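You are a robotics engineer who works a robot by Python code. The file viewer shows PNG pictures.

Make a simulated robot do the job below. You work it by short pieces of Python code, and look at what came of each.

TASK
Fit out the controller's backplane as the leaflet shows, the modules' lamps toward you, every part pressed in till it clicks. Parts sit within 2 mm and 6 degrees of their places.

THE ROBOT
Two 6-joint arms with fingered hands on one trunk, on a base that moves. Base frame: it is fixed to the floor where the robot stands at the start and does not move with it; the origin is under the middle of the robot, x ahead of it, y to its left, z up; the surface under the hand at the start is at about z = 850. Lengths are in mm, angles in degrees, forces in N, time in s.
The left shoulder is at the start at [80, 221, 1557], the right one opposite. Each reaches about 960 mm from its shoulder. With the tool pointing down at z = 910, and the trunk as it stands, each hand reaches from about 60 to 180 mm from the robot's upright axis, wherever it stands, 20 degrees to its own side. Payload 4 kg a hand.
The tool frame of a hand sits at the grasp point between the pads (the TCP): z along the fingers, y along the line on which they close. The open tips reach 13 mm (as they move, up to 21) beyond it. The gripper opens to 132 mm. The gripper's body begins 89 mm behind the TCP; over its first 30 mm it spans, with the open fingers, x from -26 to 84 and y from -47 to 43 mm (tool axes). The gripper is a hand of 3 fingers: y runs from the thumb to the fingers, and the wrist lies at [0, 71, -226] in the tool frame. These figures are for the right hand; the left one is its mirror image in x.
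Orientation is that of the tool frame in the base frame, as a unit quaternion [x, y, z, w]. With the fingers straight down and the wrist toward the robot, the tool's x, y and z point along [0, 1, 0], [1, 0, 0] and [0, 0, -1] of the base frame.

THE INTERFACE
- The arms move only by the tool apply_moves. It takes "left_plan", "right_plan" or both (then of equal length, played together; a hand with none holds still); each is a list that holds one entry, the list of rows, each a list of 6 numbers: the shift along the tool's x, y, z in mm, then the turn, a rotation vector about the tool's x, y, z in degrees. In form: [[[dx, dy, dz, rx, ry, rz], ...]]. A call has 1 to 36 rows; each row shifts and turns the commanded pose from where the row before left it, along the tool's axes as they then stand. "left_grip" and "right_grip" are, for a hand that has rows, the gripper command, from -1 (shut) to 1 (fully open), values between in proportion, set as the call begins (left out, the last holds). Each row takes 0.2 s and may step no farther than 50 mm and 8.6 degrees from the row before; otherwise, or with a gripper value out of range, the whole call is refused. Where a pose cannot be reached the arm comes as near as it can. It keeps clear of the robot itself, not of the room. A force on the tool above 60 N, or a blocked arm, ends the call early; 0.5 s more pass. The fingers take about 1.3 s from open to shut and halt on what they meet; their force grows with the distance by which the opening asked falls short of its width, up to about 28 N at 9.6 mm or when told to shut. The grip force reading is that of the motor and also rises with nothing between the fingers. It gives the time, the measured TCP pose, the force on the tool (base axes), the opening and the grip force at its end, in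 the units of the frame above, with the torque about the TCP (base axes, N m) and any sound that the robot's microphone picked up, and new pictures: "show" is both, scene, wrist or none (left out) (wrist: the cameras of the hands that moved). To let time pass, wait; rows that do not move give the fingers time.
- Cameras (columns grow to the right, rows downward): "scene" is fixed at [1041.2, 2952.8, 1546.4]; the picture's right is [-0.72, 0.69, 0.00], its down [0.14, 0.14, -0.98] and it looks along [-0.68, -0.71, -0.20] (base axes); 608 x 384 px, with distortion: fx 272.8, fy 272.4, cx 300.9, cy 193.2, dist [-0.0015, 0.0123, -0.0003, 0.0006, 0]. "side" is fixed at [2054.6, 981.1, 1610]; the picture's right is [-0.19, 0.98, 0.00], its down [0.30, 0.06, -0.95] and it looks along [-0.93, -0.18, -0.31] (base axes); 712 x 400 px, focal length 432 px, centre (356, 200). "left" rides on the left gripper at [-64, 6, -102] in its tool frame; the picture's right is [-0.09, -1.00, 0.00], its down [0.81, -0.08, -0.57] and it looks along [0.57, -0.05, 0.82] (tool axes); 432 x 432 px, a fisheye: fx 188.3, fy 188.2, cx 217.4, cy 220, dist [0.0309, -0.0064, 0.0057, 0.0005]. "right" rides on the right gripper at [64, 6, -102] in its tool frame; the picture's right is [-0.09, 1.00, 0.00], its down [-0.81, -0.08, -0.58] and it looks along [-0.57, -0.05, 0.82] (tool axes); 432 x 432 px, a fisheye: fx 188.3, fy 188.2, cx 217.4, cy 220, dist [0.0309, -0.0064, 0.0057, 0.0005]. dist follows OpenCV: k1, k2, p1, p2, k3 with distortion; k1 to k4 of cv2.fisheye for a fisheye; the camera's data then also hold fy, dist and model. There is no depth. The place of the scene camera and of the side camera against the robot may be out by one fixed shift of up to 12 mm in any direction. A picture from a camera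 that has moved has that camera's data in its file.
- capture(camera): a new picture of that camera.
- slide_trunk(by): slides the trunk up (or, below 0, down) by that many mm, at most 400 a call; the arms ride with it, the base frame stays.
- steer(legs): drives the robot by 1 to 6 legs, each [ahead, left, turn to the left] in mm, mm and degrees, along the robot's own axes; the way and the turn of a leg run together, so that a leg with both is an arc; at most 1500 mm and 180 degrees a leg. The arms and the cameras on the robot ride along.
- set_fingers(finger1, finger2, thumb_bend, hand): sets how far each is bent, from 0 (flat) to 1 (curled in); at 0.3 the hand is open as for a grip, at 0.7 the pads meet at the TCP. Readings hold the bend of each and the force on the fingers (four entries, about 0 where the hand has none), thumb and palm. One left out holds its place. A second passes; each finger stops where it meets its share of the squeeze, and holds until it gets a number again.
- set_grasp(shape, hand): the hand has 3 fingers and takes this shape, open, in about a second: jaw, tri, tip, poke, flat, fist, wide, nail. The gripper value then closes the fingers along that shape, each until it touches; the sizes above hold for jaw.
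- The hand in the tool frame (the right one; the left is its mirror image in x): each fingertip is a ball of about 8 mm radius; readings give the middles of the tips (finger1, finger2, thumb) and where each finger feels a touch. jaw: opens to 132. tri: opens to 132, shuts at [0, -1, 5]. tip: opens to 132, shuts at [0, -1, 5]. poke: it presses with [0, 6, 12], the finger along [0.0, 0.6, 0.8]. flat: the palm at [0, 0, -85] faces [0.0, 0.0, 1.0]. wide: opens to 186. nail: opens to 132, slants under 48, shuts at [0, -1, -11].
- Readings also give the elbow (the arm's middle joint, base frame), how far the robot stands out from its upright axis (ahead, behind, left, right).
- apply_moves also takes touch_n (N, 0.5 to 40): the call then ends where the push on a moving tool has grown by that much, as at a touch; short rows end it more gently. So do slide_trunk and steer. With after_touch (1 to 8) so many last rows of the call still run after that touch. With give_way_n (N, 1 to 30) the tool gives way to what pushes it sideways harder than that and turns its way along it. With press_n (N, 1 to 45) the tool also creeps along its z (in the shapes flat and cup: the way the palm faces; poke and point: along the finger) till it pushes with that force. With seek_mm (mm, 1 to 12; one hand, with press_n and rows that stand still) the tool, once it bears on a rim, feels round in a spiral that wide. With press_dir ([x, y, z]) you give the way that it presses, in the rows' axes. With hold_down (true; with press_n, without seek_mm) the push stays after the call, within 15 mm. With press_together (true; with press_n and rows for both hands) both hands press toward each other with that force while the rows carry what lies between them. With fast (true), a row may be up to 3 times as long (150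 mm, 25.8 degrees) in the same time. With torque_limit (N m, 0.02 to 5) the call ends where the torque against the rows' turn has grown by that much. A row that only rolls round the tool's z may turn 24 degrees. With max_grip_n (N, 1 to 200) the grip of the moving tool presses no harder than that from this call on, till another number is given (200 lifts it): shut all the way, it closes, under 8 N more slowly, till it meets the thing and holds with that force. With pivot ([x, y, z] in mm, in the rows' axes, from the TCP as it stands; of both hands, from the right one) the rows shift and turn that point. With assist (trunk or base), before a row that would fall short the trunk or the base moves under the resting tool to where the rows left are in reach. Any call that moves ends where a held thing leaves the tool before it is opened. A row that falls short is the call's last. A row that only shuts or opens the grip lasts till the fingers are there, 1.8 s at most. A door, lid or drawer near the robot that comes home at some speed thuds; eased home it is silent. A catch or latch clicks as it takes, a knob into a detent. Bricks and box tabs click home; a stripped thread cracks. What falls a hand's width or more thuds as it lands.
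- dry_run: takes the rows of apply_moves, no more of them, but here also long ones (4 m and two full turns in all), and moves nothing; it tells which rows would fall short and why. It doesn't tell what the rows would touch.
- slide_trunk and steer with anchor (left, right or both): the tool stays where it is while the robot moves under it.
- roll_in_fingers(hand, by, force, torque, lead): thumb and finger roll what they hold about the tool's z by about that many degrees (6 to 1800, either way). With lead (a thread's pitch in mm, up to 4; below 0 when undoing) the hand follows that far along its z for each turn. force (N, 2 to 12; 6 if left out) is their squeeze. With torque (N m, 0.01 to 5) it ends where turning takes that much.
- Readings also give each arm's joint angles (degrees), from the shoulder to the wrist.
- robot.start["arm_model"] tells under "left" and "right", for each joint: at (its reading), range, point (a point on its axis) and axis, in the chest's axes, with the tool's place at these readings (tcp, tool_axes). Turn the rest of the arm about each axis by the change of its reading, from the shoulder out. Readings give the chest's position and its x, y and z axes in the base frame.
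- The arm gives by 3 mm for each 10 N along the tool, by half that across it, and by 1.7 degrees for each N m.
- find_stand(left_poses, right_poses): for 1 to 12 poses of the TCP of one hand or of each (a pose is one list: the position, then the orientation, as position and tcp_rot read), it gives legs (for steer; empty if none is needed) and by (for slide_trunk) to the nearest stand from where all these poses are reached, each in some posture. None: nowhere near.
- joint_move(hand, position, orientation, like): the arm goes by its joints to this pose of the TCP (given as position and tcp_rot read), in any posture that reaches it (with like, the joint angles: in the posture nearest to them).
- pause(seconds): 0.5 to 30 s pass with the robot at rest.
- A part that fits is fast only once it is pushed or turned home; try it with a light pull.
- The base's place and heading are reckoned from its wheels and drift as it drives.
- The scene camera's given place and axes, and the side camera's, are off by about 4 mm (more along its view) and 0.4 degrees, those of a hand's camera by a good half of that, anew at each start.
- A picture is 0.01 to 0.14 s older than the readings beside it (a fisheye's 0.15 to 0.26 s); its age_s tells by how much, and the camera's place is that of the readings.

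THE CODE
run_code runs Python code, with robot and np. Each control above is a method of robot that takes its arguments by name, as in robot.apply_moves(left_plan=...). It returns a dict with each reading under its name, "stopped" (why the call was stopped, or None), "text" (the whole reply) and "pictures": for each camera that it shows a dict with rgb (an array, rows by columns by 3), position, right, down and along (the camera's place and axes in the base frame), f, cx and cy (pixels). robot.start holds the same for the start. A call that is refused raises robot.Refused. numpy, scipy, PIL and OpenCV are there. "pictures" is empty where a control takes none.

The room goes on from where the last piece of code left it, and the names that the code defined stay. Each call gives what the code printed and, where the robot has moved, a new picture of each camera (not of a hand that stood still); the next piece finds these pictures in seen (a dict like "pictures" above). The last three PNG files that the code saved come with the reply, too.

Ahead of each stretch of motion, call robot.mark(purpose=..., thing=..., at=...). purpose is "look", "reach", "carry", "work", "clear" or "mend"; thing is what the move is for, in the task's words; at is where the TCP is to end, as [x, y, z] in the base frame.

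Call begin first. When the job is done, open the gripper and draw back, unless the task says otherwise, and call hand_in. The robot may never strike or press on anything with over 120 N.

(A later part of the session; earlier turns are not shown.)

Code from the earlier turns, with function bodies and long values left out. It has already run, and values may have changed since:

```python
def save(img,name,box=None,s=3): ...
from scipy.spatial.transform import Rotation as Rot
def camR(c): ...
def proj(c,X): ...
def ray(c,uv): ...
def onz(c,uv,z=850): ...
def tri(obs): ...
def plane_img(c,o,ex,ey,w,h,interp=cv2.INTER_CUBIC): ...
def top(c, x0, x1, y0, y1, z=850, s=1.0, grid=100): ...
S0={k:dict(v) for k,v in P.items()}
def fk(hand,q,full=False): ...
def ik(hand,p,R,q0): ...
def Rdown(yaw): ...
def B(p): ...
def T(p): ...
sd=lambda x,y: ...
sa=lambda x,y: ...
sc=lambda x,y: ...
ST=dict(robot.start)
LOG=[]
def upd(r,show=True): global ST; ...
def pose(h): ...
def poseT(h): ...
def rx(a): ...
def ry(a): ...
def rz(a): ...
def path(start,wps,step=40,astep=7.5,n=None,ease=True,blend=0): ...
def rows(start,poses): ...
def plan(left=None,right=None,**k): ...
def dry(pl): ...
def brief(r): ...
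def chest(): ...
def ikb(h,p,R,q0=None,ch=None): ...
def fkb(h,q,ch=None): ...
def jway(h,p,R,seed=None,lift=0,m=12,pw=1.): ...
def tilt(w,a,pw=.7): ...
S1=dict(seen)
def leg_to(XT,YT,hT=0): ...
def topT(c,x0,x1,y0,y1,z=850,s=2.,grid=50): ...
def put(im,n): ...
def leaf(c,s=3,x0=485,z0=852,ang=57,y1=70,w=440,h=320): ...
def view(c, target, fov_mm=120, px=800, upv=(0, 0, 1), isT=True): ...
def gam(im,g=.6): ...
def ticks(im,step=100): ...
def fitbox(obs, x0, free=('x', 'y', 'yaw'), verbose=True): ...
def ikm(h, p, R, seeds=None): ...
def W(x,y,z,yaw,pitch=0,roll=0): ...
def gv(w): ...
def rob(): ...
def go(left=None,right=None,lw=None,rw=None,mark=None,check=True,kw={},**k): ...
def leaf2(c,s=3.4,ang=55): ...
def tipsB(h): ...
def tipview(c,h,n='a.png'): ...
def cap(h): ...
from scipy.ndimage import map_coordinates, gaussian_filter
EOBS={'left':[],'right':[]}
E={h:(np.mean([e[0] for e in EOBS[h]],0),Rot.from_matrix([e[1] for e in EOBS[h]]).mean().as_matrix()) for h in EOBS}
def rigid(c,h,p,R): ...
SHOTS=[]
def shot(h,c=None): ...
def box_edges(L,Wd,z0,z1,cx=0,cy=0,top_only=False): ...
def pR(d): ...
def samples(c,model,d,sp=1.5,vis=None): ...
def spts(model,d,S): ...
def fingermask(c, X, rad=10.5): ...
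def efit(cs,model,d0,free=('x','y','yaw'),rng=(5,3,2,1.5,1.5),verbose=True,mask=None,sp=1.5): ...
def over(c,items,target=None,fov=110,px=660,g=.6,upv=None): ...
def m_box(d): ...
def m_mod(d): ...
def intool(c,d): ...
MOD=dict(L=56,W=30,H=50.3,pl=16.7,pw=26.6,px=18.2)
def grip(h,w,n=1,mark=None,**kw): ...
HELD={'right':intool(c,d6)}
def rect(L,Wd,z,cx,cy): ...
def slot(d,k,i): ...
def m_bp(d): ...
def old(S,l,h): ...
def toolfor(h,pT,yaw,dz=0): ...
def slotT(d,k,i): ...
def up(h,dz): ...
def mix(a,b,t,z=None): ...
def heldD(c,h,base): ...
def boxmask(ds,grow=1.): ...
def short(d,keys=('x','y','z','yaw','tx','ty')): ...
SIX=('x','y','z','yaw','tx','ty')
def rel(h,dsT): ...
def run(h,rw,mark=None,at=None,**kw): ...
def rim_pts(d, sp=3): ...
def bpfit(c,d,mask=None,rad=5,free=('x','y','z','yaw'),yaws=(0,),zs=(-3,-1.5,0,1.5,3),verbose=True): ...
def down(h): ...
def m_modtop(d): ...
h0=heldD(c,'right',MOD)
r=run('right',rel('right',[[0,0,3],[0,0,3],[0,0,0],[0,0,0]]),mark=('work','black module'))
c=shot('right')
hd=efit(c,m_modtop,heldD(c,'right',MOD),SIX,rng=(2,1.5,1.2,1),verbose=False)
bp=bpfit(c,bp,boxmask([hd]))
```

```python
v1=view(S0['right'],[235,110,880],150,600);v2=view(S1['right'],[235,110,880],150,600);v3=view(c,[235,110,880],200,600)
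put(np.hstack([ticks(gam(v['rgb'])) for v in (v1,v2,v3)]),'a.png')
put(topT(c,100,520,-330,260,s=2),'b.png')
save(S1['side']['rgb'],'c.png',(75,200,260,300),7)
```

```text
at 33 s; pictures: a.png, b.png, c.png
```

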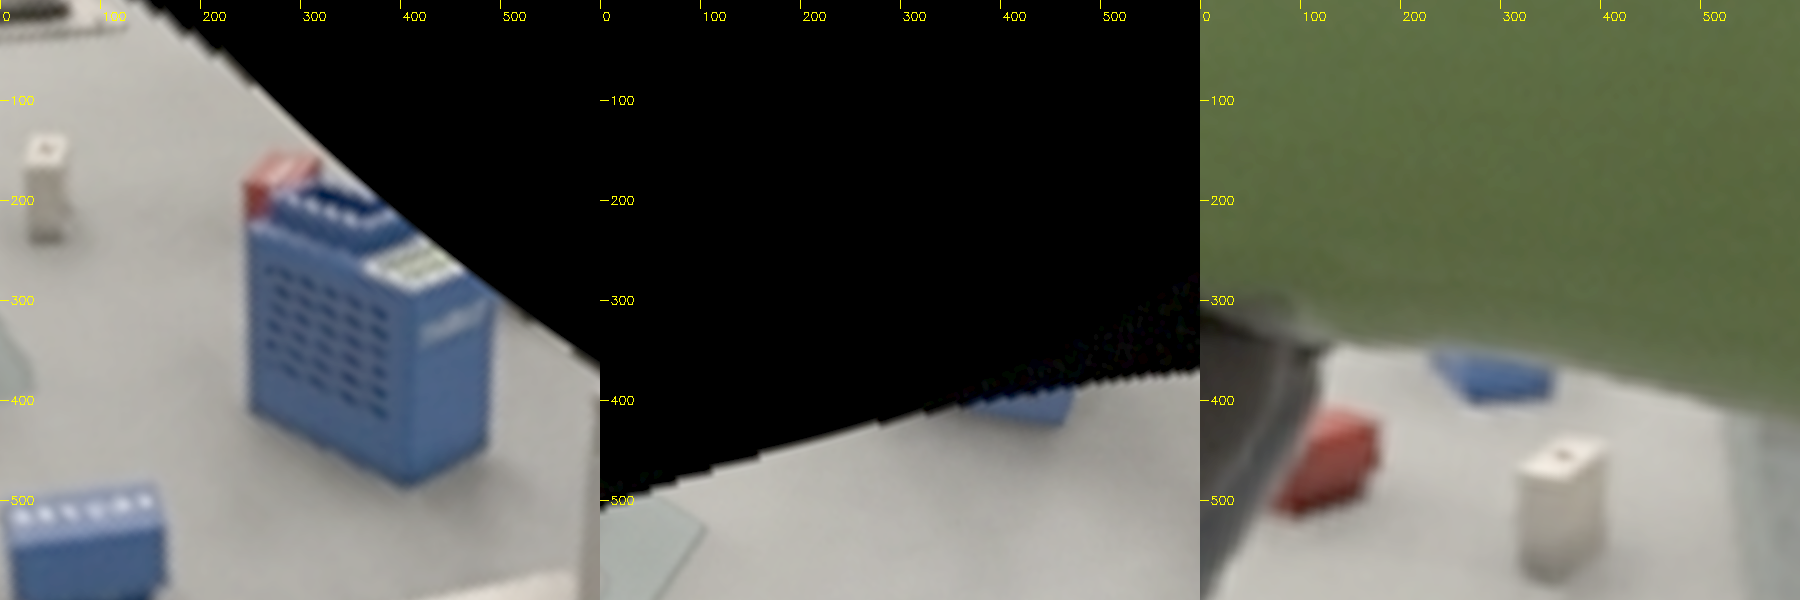

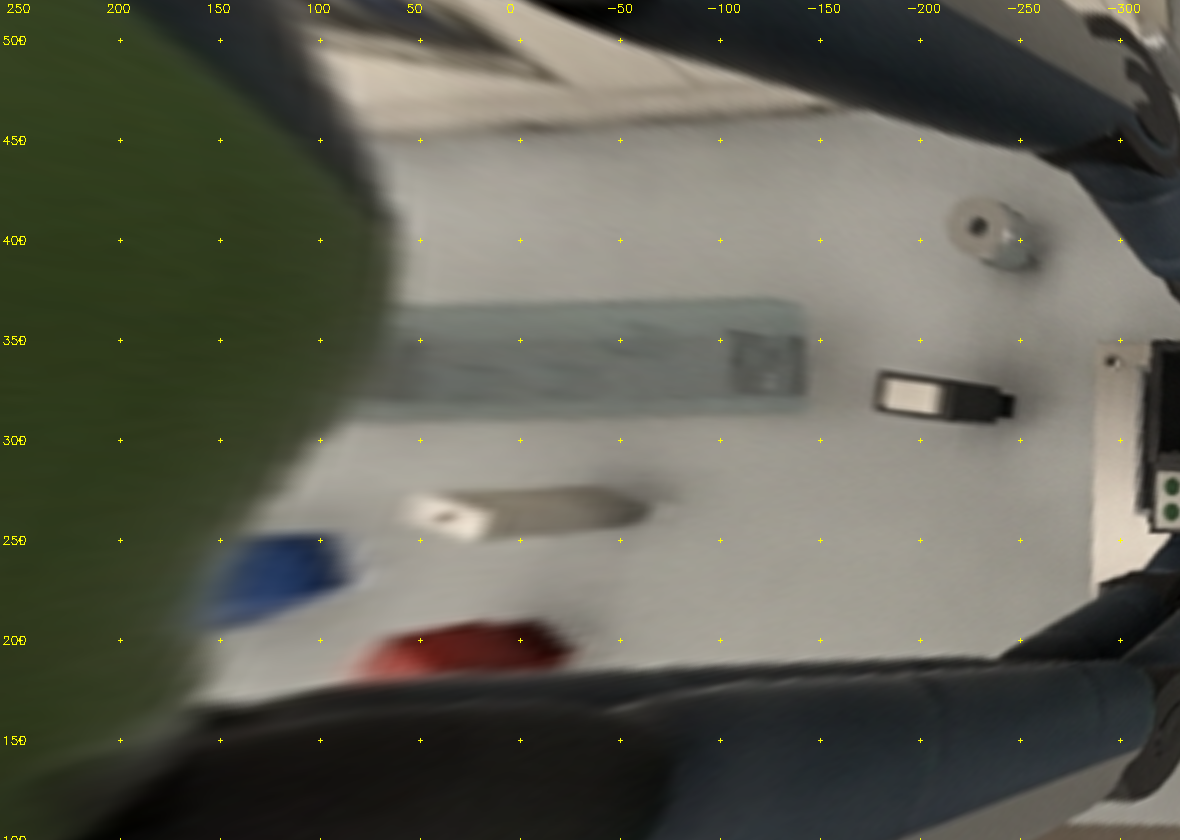

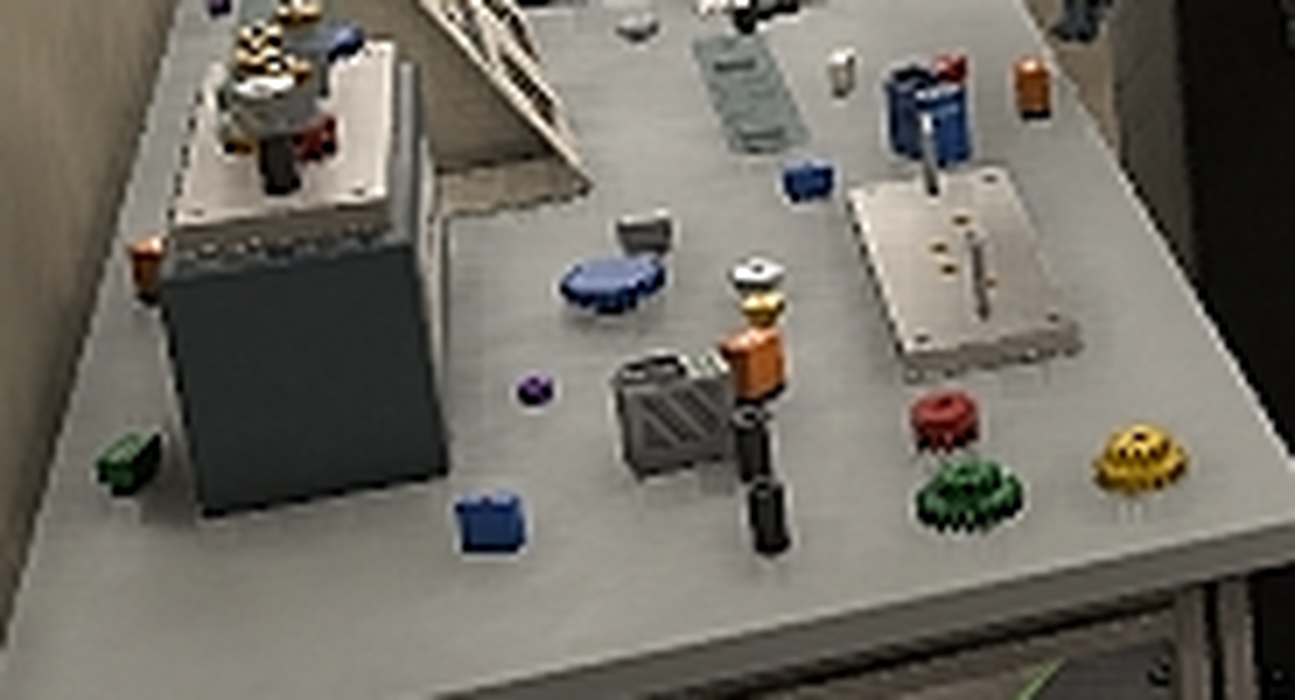

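```python
bl=fitbox([(v1,(1,-1,0),(405,490)),(v1,(1,1,0),(490,446)),(v1,(-1,-1,0),(249,412)),(v1,(-1,-1,1),(248,228)),(v1,(1,-1,1),(412,295))],dict(MOD,x=235,y=110,z=850,yaw=100))
s7=lambda x,y:(75+x/7-.5,200+y/7-.5)
for n,uv in dict(sampFL=(447,472),sampBL=(204,517),green=(125,492),green2=(158,465),relay=(150,305),bfuse=(492,552),edge1=(0,665),edge2=(128,200),grey=(637,477),post1=(755,484),post2=(770,553),orange=(760,400)).items(): print(n,T(onz(S1['side'],s7(*uv))))
print(T(onz(S0['right'],(347,175.5))),T(onz(S0['right'],(173,286))))
```

```text
{'L': 56.0, 'W': 30.0, 'H': 50.3, 'pl': 16.7, 'pw': 26.6, 'px': 18.2, 'x': 223.9, 'y': 127.3, 'z': 850.0, 'yaw': 110.6} res 0.36
sampFL [552.67 517.03 850.  ]
sampBL [669.57 519.3  850.  ]
green [710.22 467.92 850.  ]
green2 [696.73 438.68 850.  ]
relay [719.21 185.58 850.  ]
bfuse [531.48 628.33 850.  ]
edge1 [748.34 650.65 850.  ]
edge2 [747.49 -22.66 850.  ]
grey [458.73 568.64 850.  ]
post1 [401.12 605.45 850.  ]
post2 [400.86 692.05 850.  ]
orange [389.34 494.15 850.  ]
[537.45 529.93 850.  ] [532.92 202.96 850.  ]
at 33 s; pictures: none, as the robot has not moved
```

```python
def go(left=None,right=None,lw=None,rw=None,mark=None,check=True,kw={},pre=0,**k):
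    pl=plan(left=left,right=right,**k)
    for key in pl: pl[key]=[[[0.]*6]*pre+pl[key][0]]
    if check:
        d=robot.dry_run(**pl)
        if not d['text'].startswith('every row'):
            print('NOT MOVED',d['text']);return None
    if lw is not None: pl['left_grip']=gv(lw)
    if rw is not None: pl['right_grip']=gv(rw)
    if mark:
        w=(right or left) if len(mark)<3 else dict(left=left,right=right)[mark[2]]
        robot.mark(purpose=mark[0],thing=mark[1],at=[float(v) for v in w[-1][0]])
    r=upd(robot.apply_moves(**pl,**kw),False);brief(r)
    for l in r['text'].split('\n'):
        if not l.startswith(('clock','left_','right_','trunk','robot x','stands','chest','left joints','right joints')): print('  >>',l)
    return r
a=pose('right');tg=W(224,-635,985,111);al=pose('left');tl=W(370,-205,985,-171)
r=go(left=[mix(al,tl,.4,1035),tl],right=[up('right',45),mix(a,tg,.25,980),tg],lw=82,rw=80,pre=1,mark=('clear','black module'),blend=.8)
cr=shot('right');cl=shot('left')
```

```text
t 39.8 stopped None
left T [ 369.25 -206.05  983.8 ] yaw -171.0 z [-0. -0. -1.] F [ 0.38 -0.16 -0.2 ] tq [ 0.01 -0.01 -0.01] w 82.0 g 0.1
right T [ 223.59 -634.97  985.4 ] yaw 110.8 z [ 0.01  0.01 -1.  ] F [-0.74 -0.32 -0.3 ] tq [0.   0.   0.02] w 79.1 g 0.0
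at 40 s; pictures: scene, right, left, side
```

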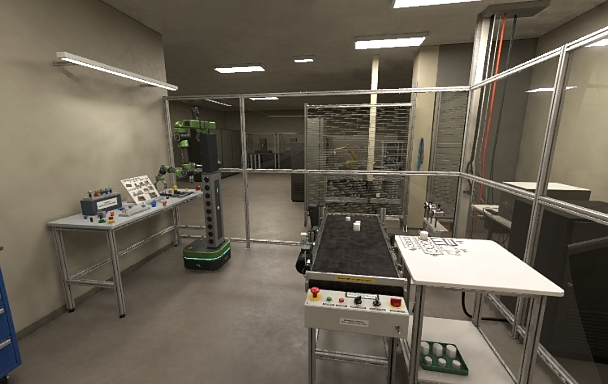

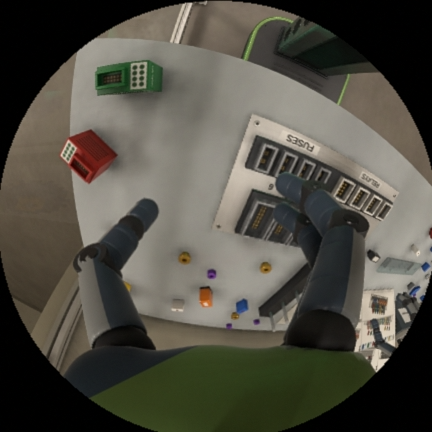

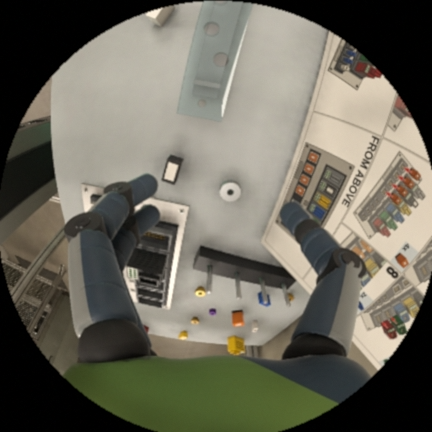

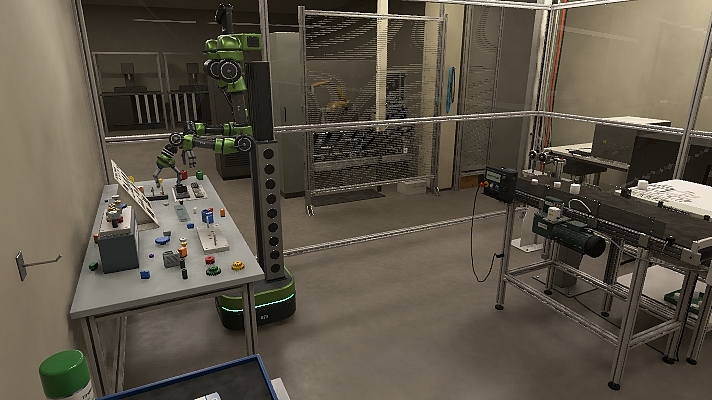

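```python
A1=dict(right=cr,left=cl)
def drive(X,Y,hT=0,mark=None,h='left',**kw):
    lg=leg_to(X,Y,hT);r0=rob();p=T(pose(h)[0]);q=np.r_[X,Y,0]+rz(hT-r0[2])@(p-np.r_[r0[:2],0])
    if mark: robot.mark(purpose=mark[0],thing=mark[1],at=[float(v) for v in B(q)])
    r=upd(robot.steer(legs=[lg],**kw),False);brief(r);print('robot',rob())
    for l in r['text'].split('\n'):
        if not l.startswith(('clock','left_','right_','trunk','robot x','stands','chest','left joints','right joints')): print('  >>',l)
    return r
r=drive(-65,400,mark=('reach','grey module'))
cr=shot('right');cl=shot('left')
put(np.hstack([topT(cr,130,560,-50,330,s=2),topT(cl,130,560,380,760,s=2)]),'a.png')
```

```text
t 44.2 stopped None
left T [371.53 551.05 984.5 ] yaw -171.6 z [ 0.  0. -1.] F [-0.16  0.12 -0.2 ] tq [0.04 0.03 0.  ] w 82.0 g 0.0
right T [224.61 123.95 983.9 ] yaw 110.3 z [ 0.01  0.01 -1.  ] F [ 0.3 -0.6  0.7] tq [-0.02  0.01 -0.02] w 79.1 g 0.1
robot [-66.43 403.    -0.3 ]
at 44 s; pictures: scene, right, left, side, a.png
```

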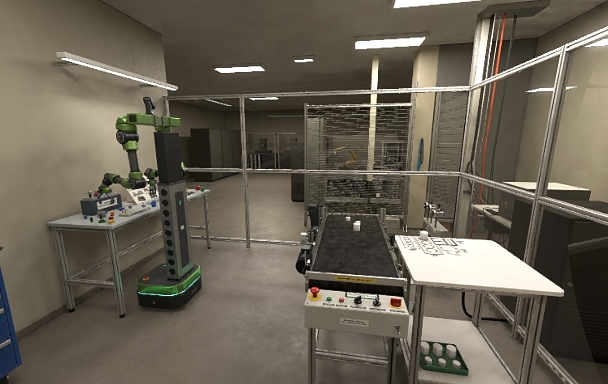

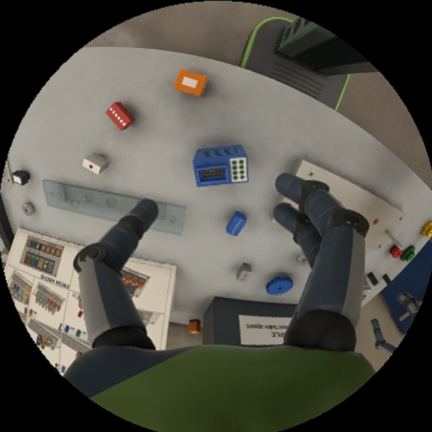

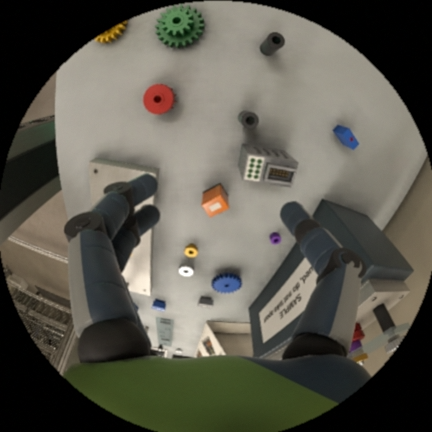

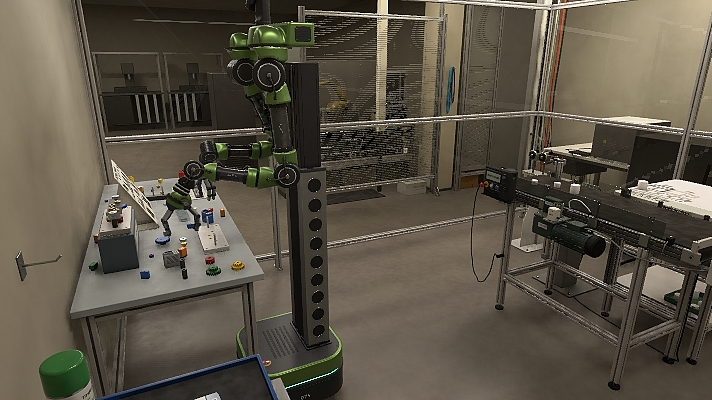

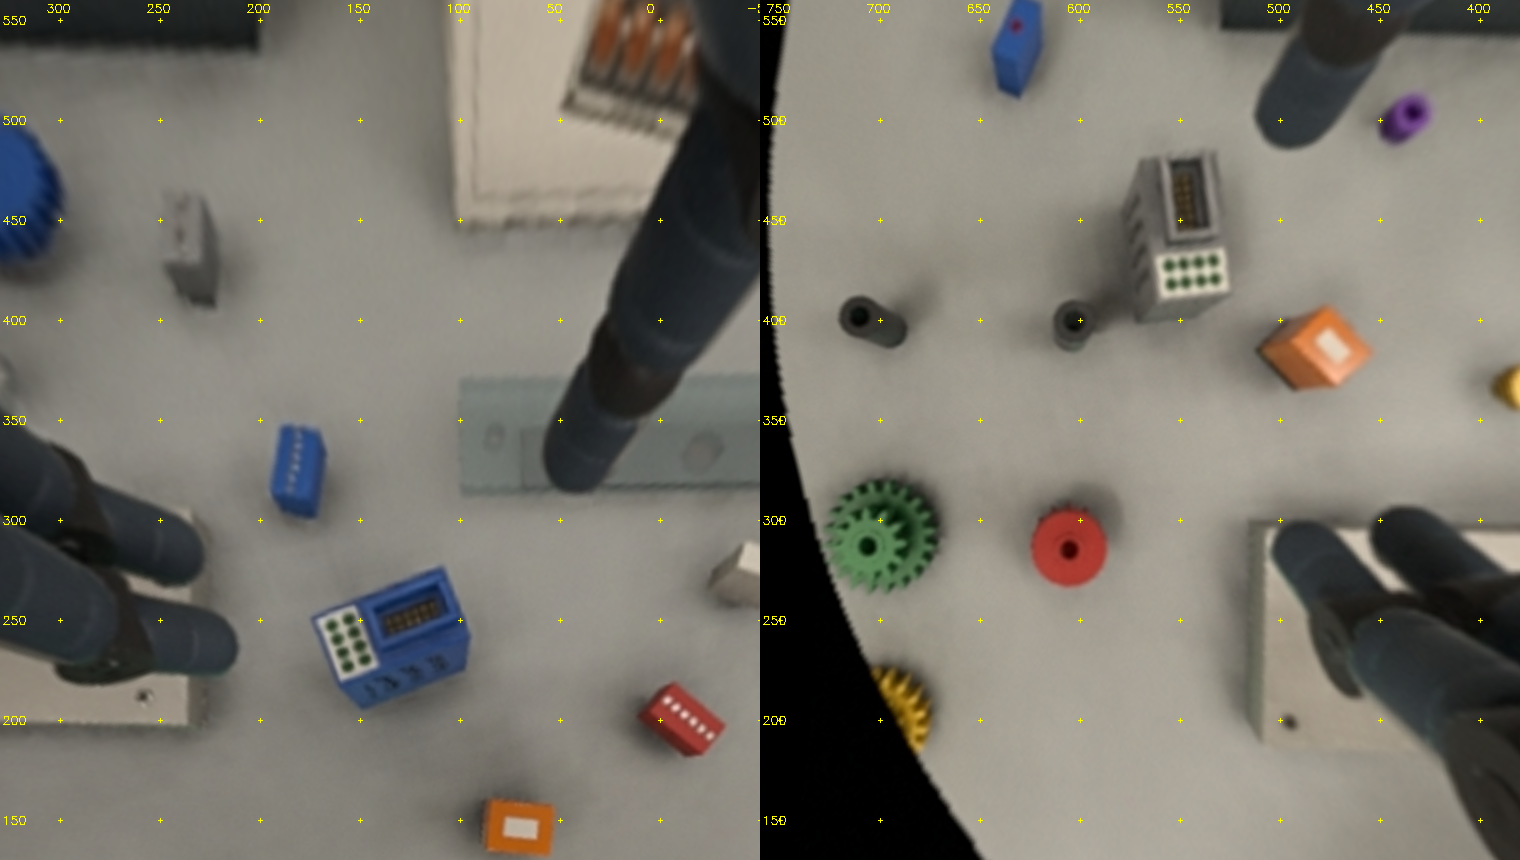

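```python
EST={}
def upd(r,show=True):
    global ST
    ST=dict(ST);ST.update({k:v for k,v in r.items()});LOG.append({k:v for k,v in r.items() if k!='pictures'});EST.clear()
    if show: print(r['text'])
    return r
def rawpose(h): return np.array(ST[h+'_position'],float),Rot.from_quat(ST[h+'_tcp_rot']).as_matrix()
def pose(h): return EST[h] if h in EST else rawpose(h)
def shot(h,c=None):
    c=c or cap(h);p,R=rawpose(h)
    EOBS[h].append((R.T@(c['position']-p),camR(c)@R))
    R2=camR(c).T@E[h][1];p2=c['position']-R2@E[h][0]
    if np.linalg.norm(p2-p)>5: print('!! camera and reading differ',p2-p)
    Rm=Rot.from_matrix([R,R2]).mean().as_matrix();pm=(p+p2)/2;EST[h]=(pm,Rm)
    d=rigid(c,h,pm,Rm);d['tips']=np.array(ST[h+'_fingertips']);d['rob']=rob();SHOTS.append(d);return d
def coarse(c,model,d,rad=10,st=1.25,yaws=(-6,-3,0,3,6),zs=(0,),mask=None):
    im=gaussian_filter(np.sqrt(c['rgb'].astype(float)+4),(.7,.7,0));gy,gx=np.gradient(im,axis=(0,1));best=(-1,)
    for dy in yaws:
        e=dict(d,yaw=d['yaw']+dy);S=samples(c,model,e,2.5);X,D=spts(model,e,S);ok=~fingermask(c,X)
        if mask is not None: ok&=~mask(c,X)
        X,D=X[ok],D[ok];u=proj(c,X);tn=proj(c,X+D*.5)-u;tn/=np.linalg.norm(tn,axis=1)[:,None]+1e-9;n=np.c_[-tn[:,1],tn[:,0]]
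        g=np.arange(-rad,rad+.01,st);G=np.array([[a,b,z] for a in g for b in g for z in zs])
        u=proj(c,X[None]+B(G)[:,None]);co=[u[...,1],u[...,0]]
        v=np.sqrt(sum((map_coordinates(gx[...,k],co,order=1)*n[:,0]+map_coordinates(gy[...,k],co,order=1)*n[:,1])**2 for k in range(3)))
        sc=np.sqrt(np.clip(v,0,2.5)).mean(1);j=sc.argmax()
        if sc[j]>best[0]: best=(sc[j],G[j],dy)
    return dict(d,x=d['x']+best[1][0],y=d['y']+best[1][1],z=d['z']+best[1][2],yaw=d['yaw']+best[2])
def partfit(c,model,d,rad=10,free=('x','y','yaw'),mask=None,**k):
    e=coarse(c,model,d,rad,mask=mask,**k) if rad else d
    e=efit(c,model,e,free,rng=(1.8,1.3,1.1),mask=mask,verbose=False);print('fit',short(e,('x','y','z','yaw','tx','ty')+tuple(f for f in free if f not in SIX)));return e
cr=shot('right');cl=shot('left')
bl=partfit(cr,m_mod,dict(MOD,x=230,y=127,z=850,yaw=110))
gr=partfit(cl,m_mod,dict(MOD,x=428,y=556,z=850,yaw=187))
put(np.hstack([over(cr,[(m_mod,bl)]),over(cl,[(m_mod,gr)])]),'a.png')
```

```text
fit {'x': 228.73, 'y': 128.62, 'z': 850.0, 'yaw': 111.62}
fit {'x': 426.09, 'y': 562.13, 'z': 850.0, 'yaw': 186.94}
at 44 s; pictures: a.png
```

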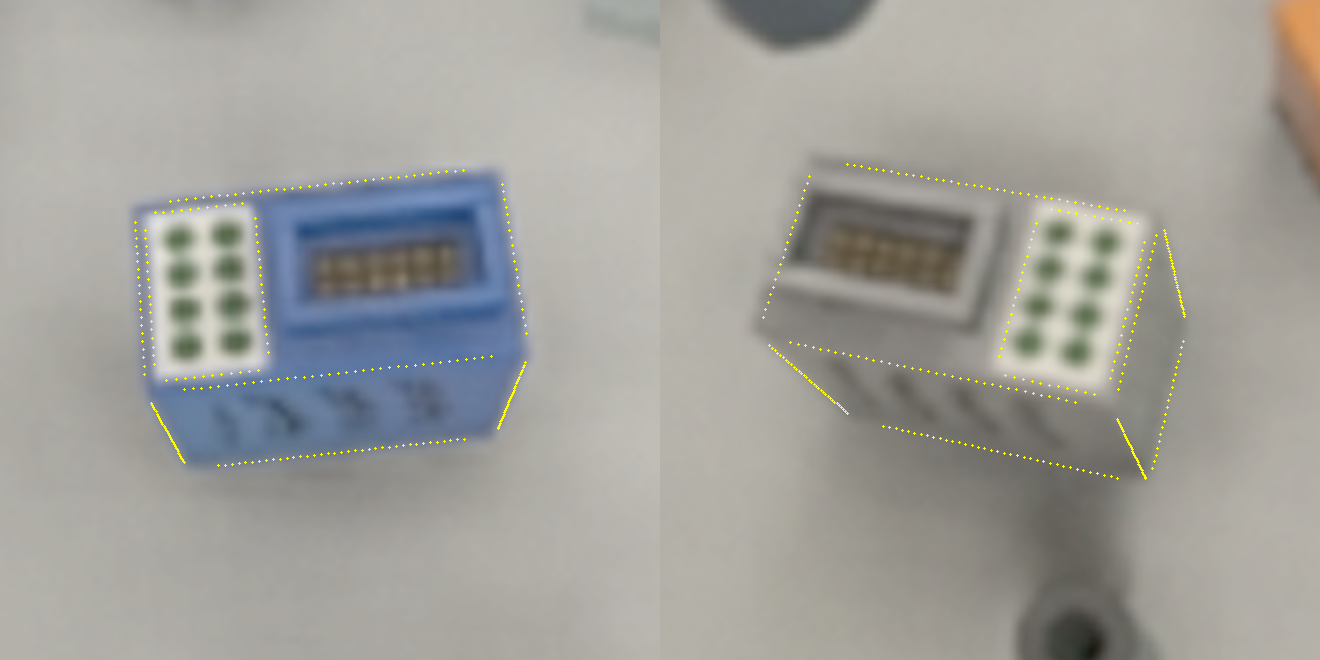

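```python
r=go(left=[W(gr['x']-3,gr['y'],955,gr['yaw']),W(gr['x'],gr['y'],927,gr['yaw'])],right=[W(bl['x'],bl['y'],955,bl['yaw']),W(bl['x'],bl['y'],927,bl['yaw'])],mark=('reach','grey module','left'),step=25,blend=.5)
cr=shot('right');cl=shot('left')
bl=partfit(cr,m_mod,bl,5,('x','y','z','yaw'),yaws=(0,),zs=(-2,0,2));gr=partfit(cl,m_mod,gr,5,('x','y','z','yaw'),yaws=(0,),zs=(-2,0,2))
print(intool(cr,bl)[0],intool(cl,gr)[0])
put(np.hstack([over(cr,[(m_mod,bl)]),over(cl,[(m_mod,gr)])]),'a.png')
put(np.vstack([tipview(cr,'right'),tipview(cl,'left')]),'b.png');print(ST['left_fingertips'],ST['right_fingertips'])
```

```text
t 46.6 stopped None
left T [427.87 564.6  926.1 ] yaw -173.1 z [ 0.  0. -1.] F [-0.04 -0.22 -0.2 ] tq [0.   0.02 0.03] w 82.0 g 0.0
right T [228.6  129.96 928.4 ] yaw 111.4 z [ 0. -0. -1.] F [0.64 0.52 0.2 ] tq [0.01 0.   0.01] w 79.1 g 0.1
fit {'x': 228.56, 'y': 132.81, 'z': 851.05, 'yaw': 111.15}
fit {'x': 427.33, 'y': 565.16, 'z': 853.59, 'yaw': 186.6}
[-0.82  2.27 77.53] [-0.22 -0.16 73.2 ]
[[-12.3, 49.0, 5.1], [12.0, 49.0, 5.3], [0.2, -50.1, 4.5]] [[11.7, 47.3, 4.9], [-12.2, 48.0, 4.8], [0.2, -48.6, 3.6]]
at 47 s; pictures: scene, right, left, side, a.png, b.png
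```

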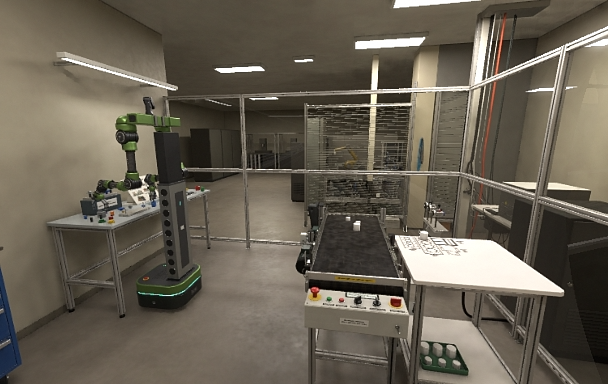

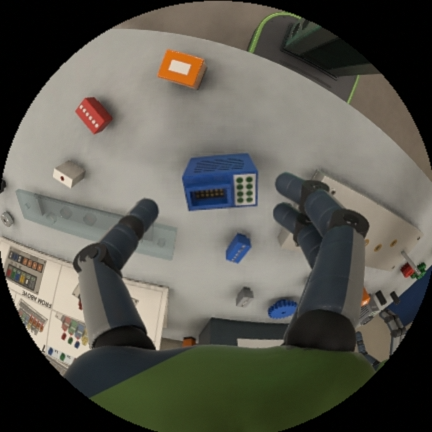

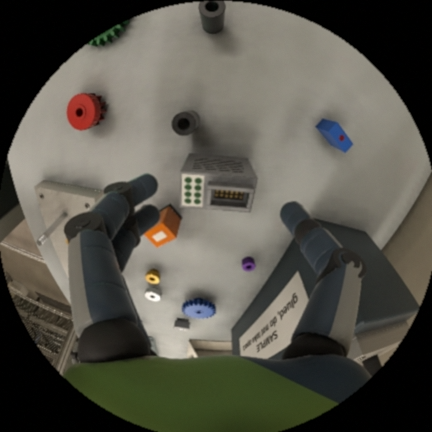

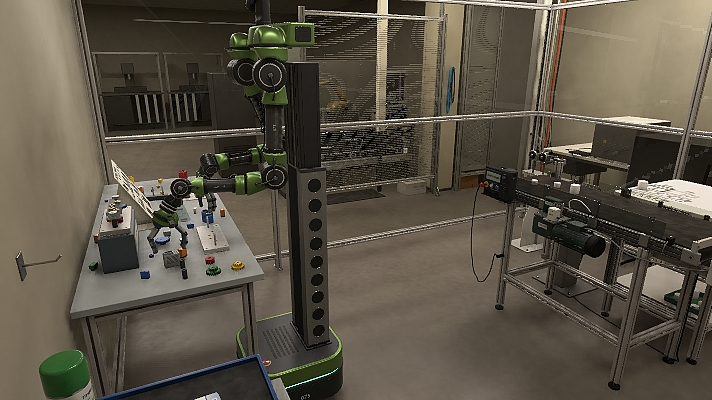

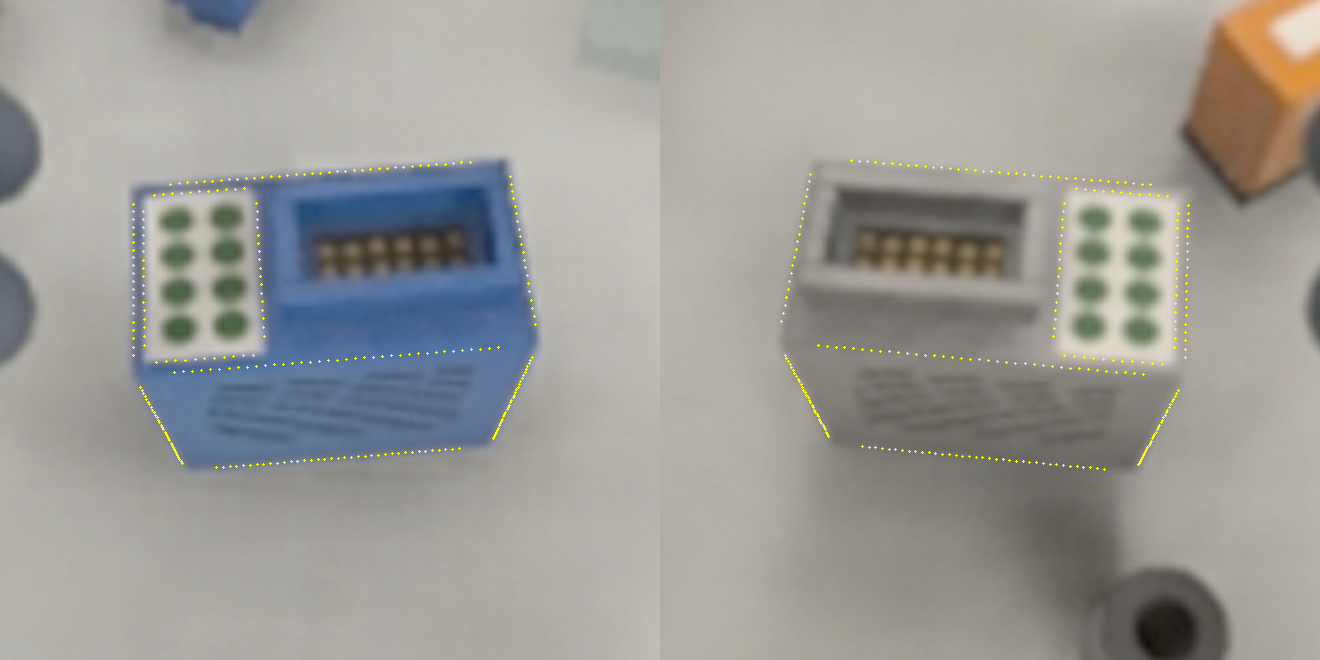

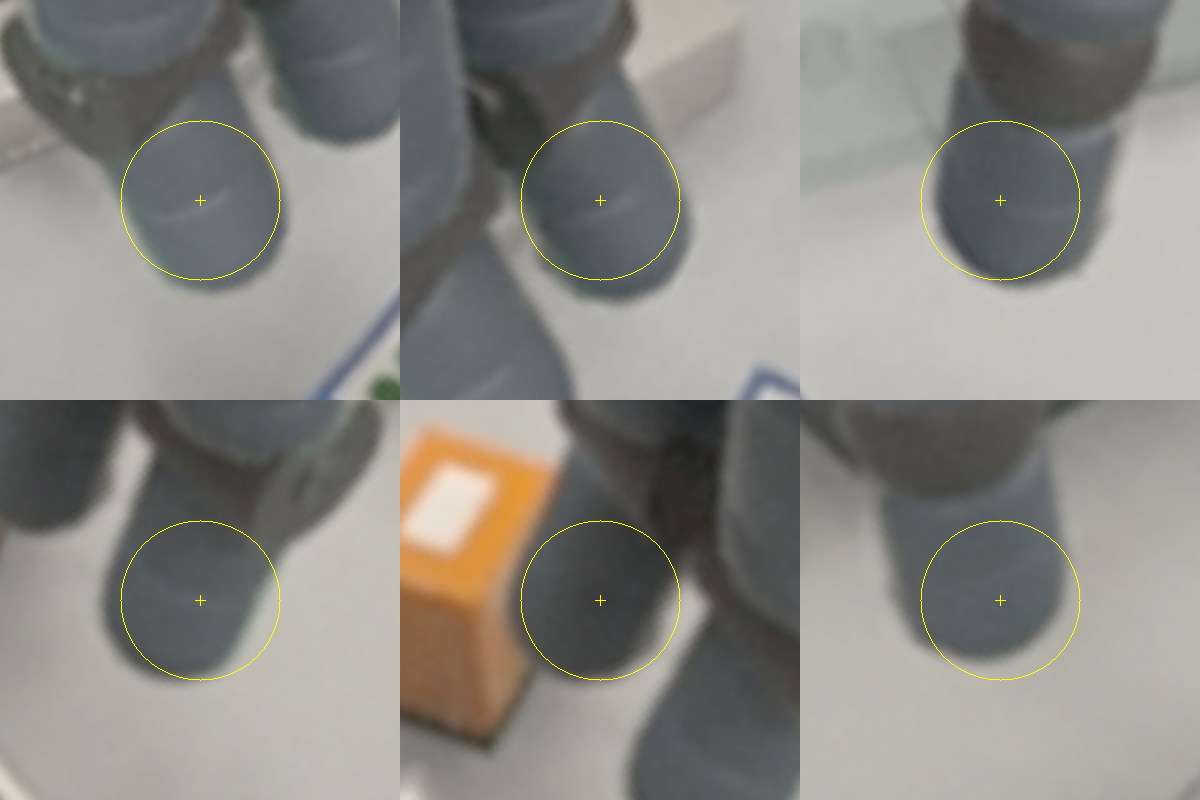

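```python
E0={h:(E[h][0].copy(),E[h][1].copy()) for h in E}
DE={'right':np.array([-1.3,1.3,-.2]),'left':np.array([.4,1.6,2.])}
def rigid(c,h,p,R):
    d=dict(c);d['position']=p+R@(E[h][0]+DE[h]);M=E[h][1]@R.T;d['right'],d['down'],d['along']=M
    d['tool']=(p.copy(),R.copy());d['hand']=h;d['raw']=c if 'raw' not in c else c['raw'];return d
cr=shot('right');cl=shot('left')
bl=partfit(cr,m_mod,bl,4,('x','y','z','yaw'),yaws=(0,),zs=(-2,0,2));gr=partfit(cl,m_mod,gr,4,('x','y','z','yaw'),yaws=(0,),zs=(-2,0,2))
print(intool(cr,bl)[0],intool(cl,gr)[0])
def at_part(d,hz,yaw=None,off=(0,0)):
    yaw=d['yaw'] if yaw is None else yaw;p,R=W(d['x'],d['y'],d['z']+hz,yaw);return (p-R@np.array([off[0],off[1],0]),R)
r=go(left=[at_part(gr,42,off=(0,1))],right=[at_part(bl,42,off=(0,1))],mark=('reach','grey module','left'),step=12,kw=dict(touch_n=6))
if r and not r['stopped']:
    r=upd(robot.apply_moves(left_plan=[[[0]*6]],right_plan=[[[0]*6]],left_grip=-1,right_grip=-1),False);brief(r)
    for h in ('left','right'): print(r[h+'_fingertips'],r[h+'_finger forces'],r.get(h+'_touch'))
cr=shot('right');cl=shot('left')
def holdfit(h,c,model,d,rad=3,zs=(0,2,4,6),free=SIX):
    e=coarse(c,model,d,rad,st=1,yaws=(-2,0,2),zs=zs)
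    e=efit(c,model,dict(dict(tx=0,ty=0),**e),free,rng=(1.8,1.3,1.1,1),verbose=False);HELD[h]=intool(c,e);print(h,'held',short(e),HELD[h][0]);return e
blh=holdfit('right',cr,m_mod,bl);grh=holdfit('left',cl,m_mod,gr)
put(np.hstack([over(cr,[(m_mod,blh)]),over(cl,[(m_mod,grh)])]),'a.png')
```

```text
fit {'x': 229.28, 'y': 134.5, 'z': 851.27, 'yaw': 111.16}
fit {'x': 425.8, 'y': 564.59, 'z': 851.63, 'yaw': 186.66}
[-2.11  3.58 77.32] [ 0.16  1.44 75.16]
t 48.6 stopped None
left T [426.59 564.56 893.9 ] yaw -173.1 z [ 0.  0. -1.] F [0.5 1.  0.3] tq [ 0.02 -0.02  0.  ] w 82.0 g 0.1
right T [229.   133.16 893.7 ] yaw 111.4 z [-0.01 -0.   -1.  ] F [0.34 0.62 0.2 ] tq [-0.02 -0.02  0.  ] w 79.1 g 0.0
t 50.6 stopped None
left T [426.73 564.58 893.6 ] yaw -173.1 z [ 0.  0. -1.] F [0.96 0.28 0.  ] tq [ 0.02  0.01 -0.01] w 50.9 g 28.1
right T [229.02 133.02 893.2 ] yaw 111.4 z [-0.01 -0.   -1.  ] F [-0.4 -0.7  0. ] tq [ 0.02  0.02 -0.02] w 50.4 g 27.9
[[-12.6, 35.1, 4.7], [12.0, 34.3, 4.5], [-0.3, -32.3, 2.7]] [13.8, 13.8, 0.0, 0.0, 27.9, 0.1] [[-12.5, 29.7, 4.7], [11.5, 30.6, 5.0], [-0.3, -25.8, 3.2]]
[[11.8, 34.3, 5.3], [-11.4, 34.5, 5.0], [-0.4, -32.1, 3.1]] [14.0, 14.3, 0.0, 0.0, 28.6, 0.0] [[11.7, 29.3, 4.6], [-12.4, 29.1, 5.0], [-0.2, -26.9, 2.2]]
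right held {'x': 229.9, 'y': 133.78, 'z': 851.65, 'yaw': 111.47, 'tx': 0.24, 'ty': 0.89} [-0.7   0.03 41.35]
left held {'x': 425.85, 'y': 564.4, 'z': 852.31, 'yaw': 186.93, 'tx': 0.0, 'ty': 1.26} [-0.42  0.34 41.15]
at 51 s; pictures: scene, right, left, side, a.png
```

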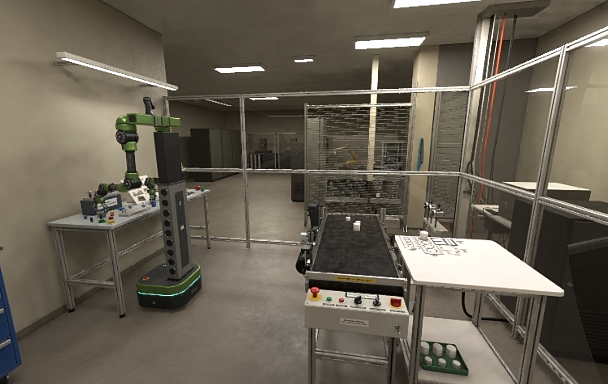

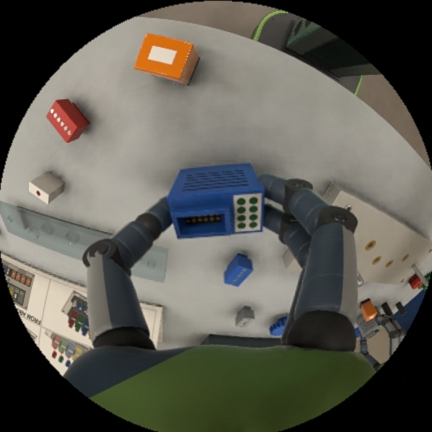

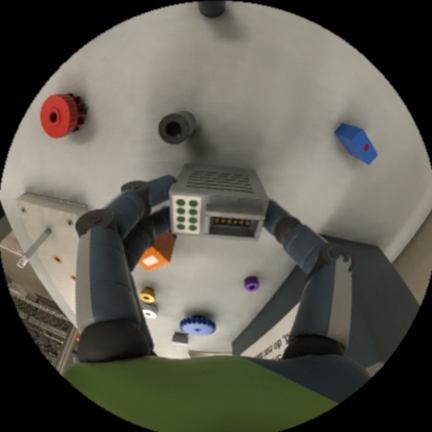

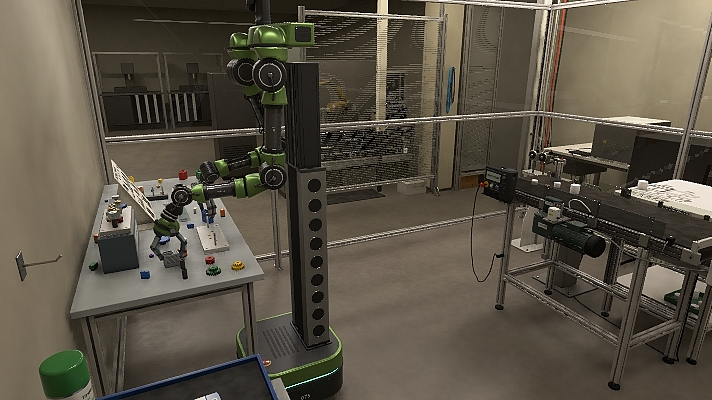

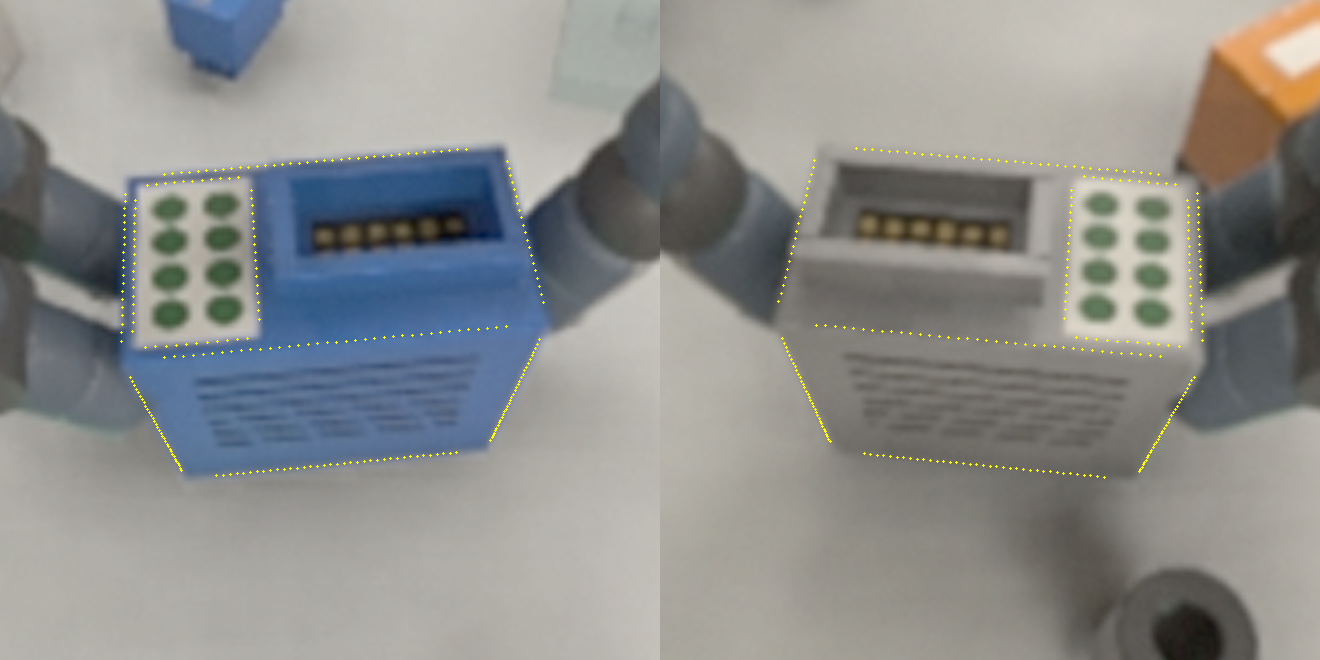

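```python
ye=partfit(SHOTS[0],m_mod,dict(MOD,x=578,y=-780,z=850,yaw=-33),8)
a1=A1['right']
rd=partfit(a1,m_mod,dict(MOD,x=248,y=-797,z=850,yaw=-125),10)
print(T(onz(a1,(140,76),900)),T(onz(a1,(108,78),908)))
gn=partfit(a1,m_mod,dict(MOD,x=140,y=-755,z=850,yaw=105),14,yaws=range(-12,13,4))
put(np.hstack([over(SHOTS[0],[(m_mod,ye)],px=500),over(a1,[(m_mod,rd)],px=500),over(a1,[(m_mod,gn)],px=500)]),'a.png')
put(topT(a1,60,420,-900,-500,s=2.5),'b.png')
```

```text
fit {'x': 576.9, 'y': -780.98, 'z': 850.0, 'yaw': -35.55}
fit {'x': 251.3, 'y': -800.2, 'z': 850.0, 'yaw': -124.46}
[ 150.45 -730.29  900.  ] [ 155.04 -760.09  908.  ]
fit {'x': 153.27, 'y': -750.37, 'z': 850.0, 'yaw': 100.06}
at 51 s; pictures: a.png, b.png
```

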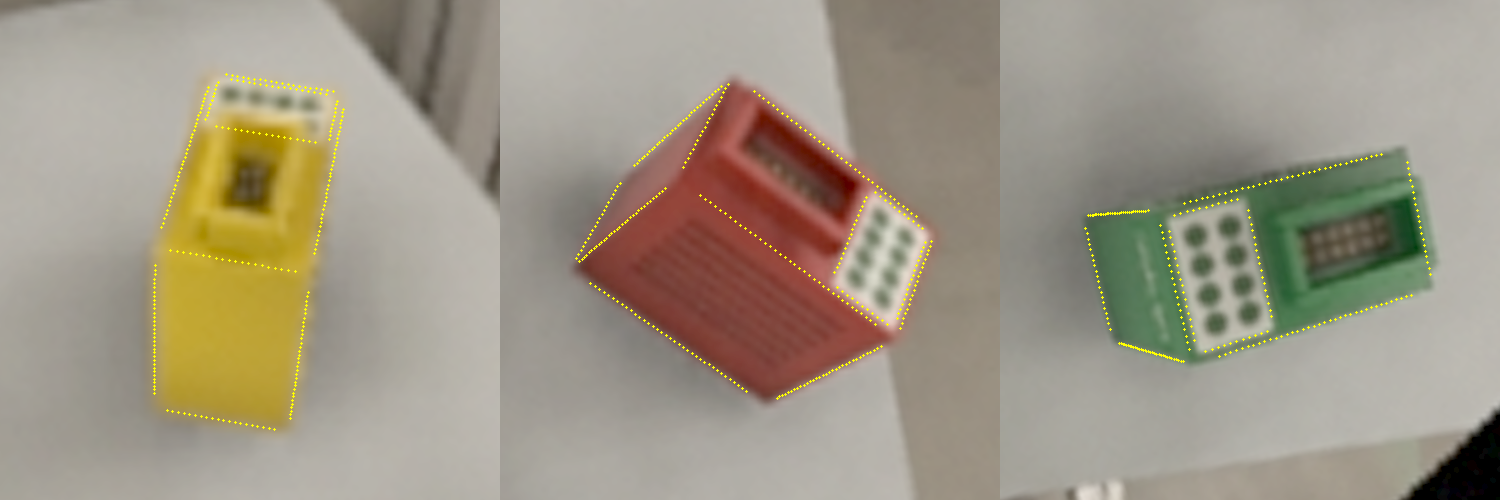

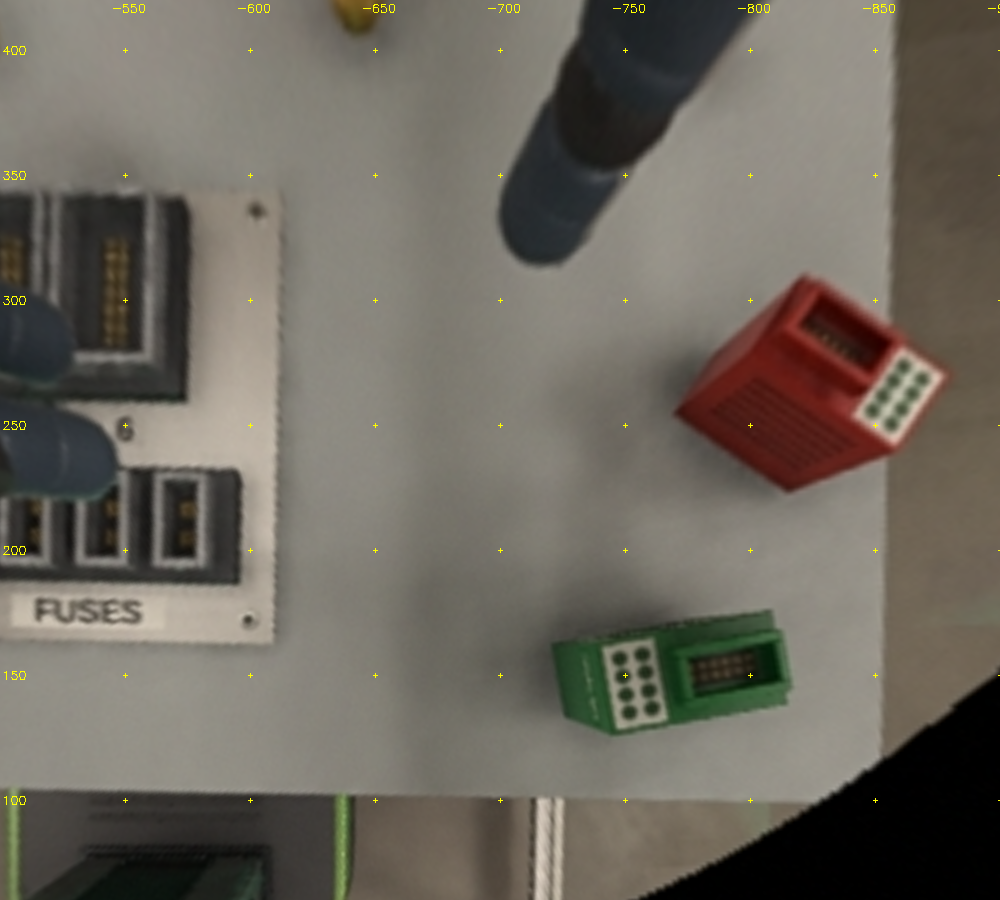

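```python
r0=rob();dY=r0[1]+440;dX=r0[0]+75
r=go(left=[up('left',40),W(297+dX,-335+dY,1000,-179)],right=[up('right',40),W(270+dX,-640+dY,1000,135)],mark=('carry','grey module','left'),blend=1)
if r:
    r=drive(-75,-440,mark=('carry','grey module'))
    cr=shot('right');cl=shot('left')
    put(np.hstack([topT(cl,160,380,-620,-280,z=874,s=2.4),topT(cr,160,380,-620,-280,z=874,s=2.4)]),'a.png')
```

```text
t 52.3 stopped None
left T [303.56 509.11 999.8 ] yaw -179.0 z [-0.01  0.   -1.  ] F [-0.24 -0.32 -1.5 ] tq [-0.01 -0.01  0.  ] w 50.9 g 27.8
right T [278.09 206.46 998.5 ] yaw 134.8 z [ 0.  0. -1.] F [-0.46 -0.28 -1.3 ] tq [ 0.01 -0.05  0.01] w 50.4 g 28.3
t 57.2 stopped None
left T [ 302.   -345.69  997.9 ] yaw -178.4 z [-0. -0. -1.] F [ 0.2  0.6 -1.2] tq [-0.03 -0.01 -0.02] w 50.9 g 27.9
right T [ 279.63 -649.04  999.  ] yaw 135.6 z [-0.  0. -1.] F [ 0.28 -0.46 -1.  ] tq [-0.04  0.   -0.02] w 50.4 g 28.4
robot [ -68.7  -457.76    0.4 ]
at 57 s; pictures: scene, right, left, side, a.png
```

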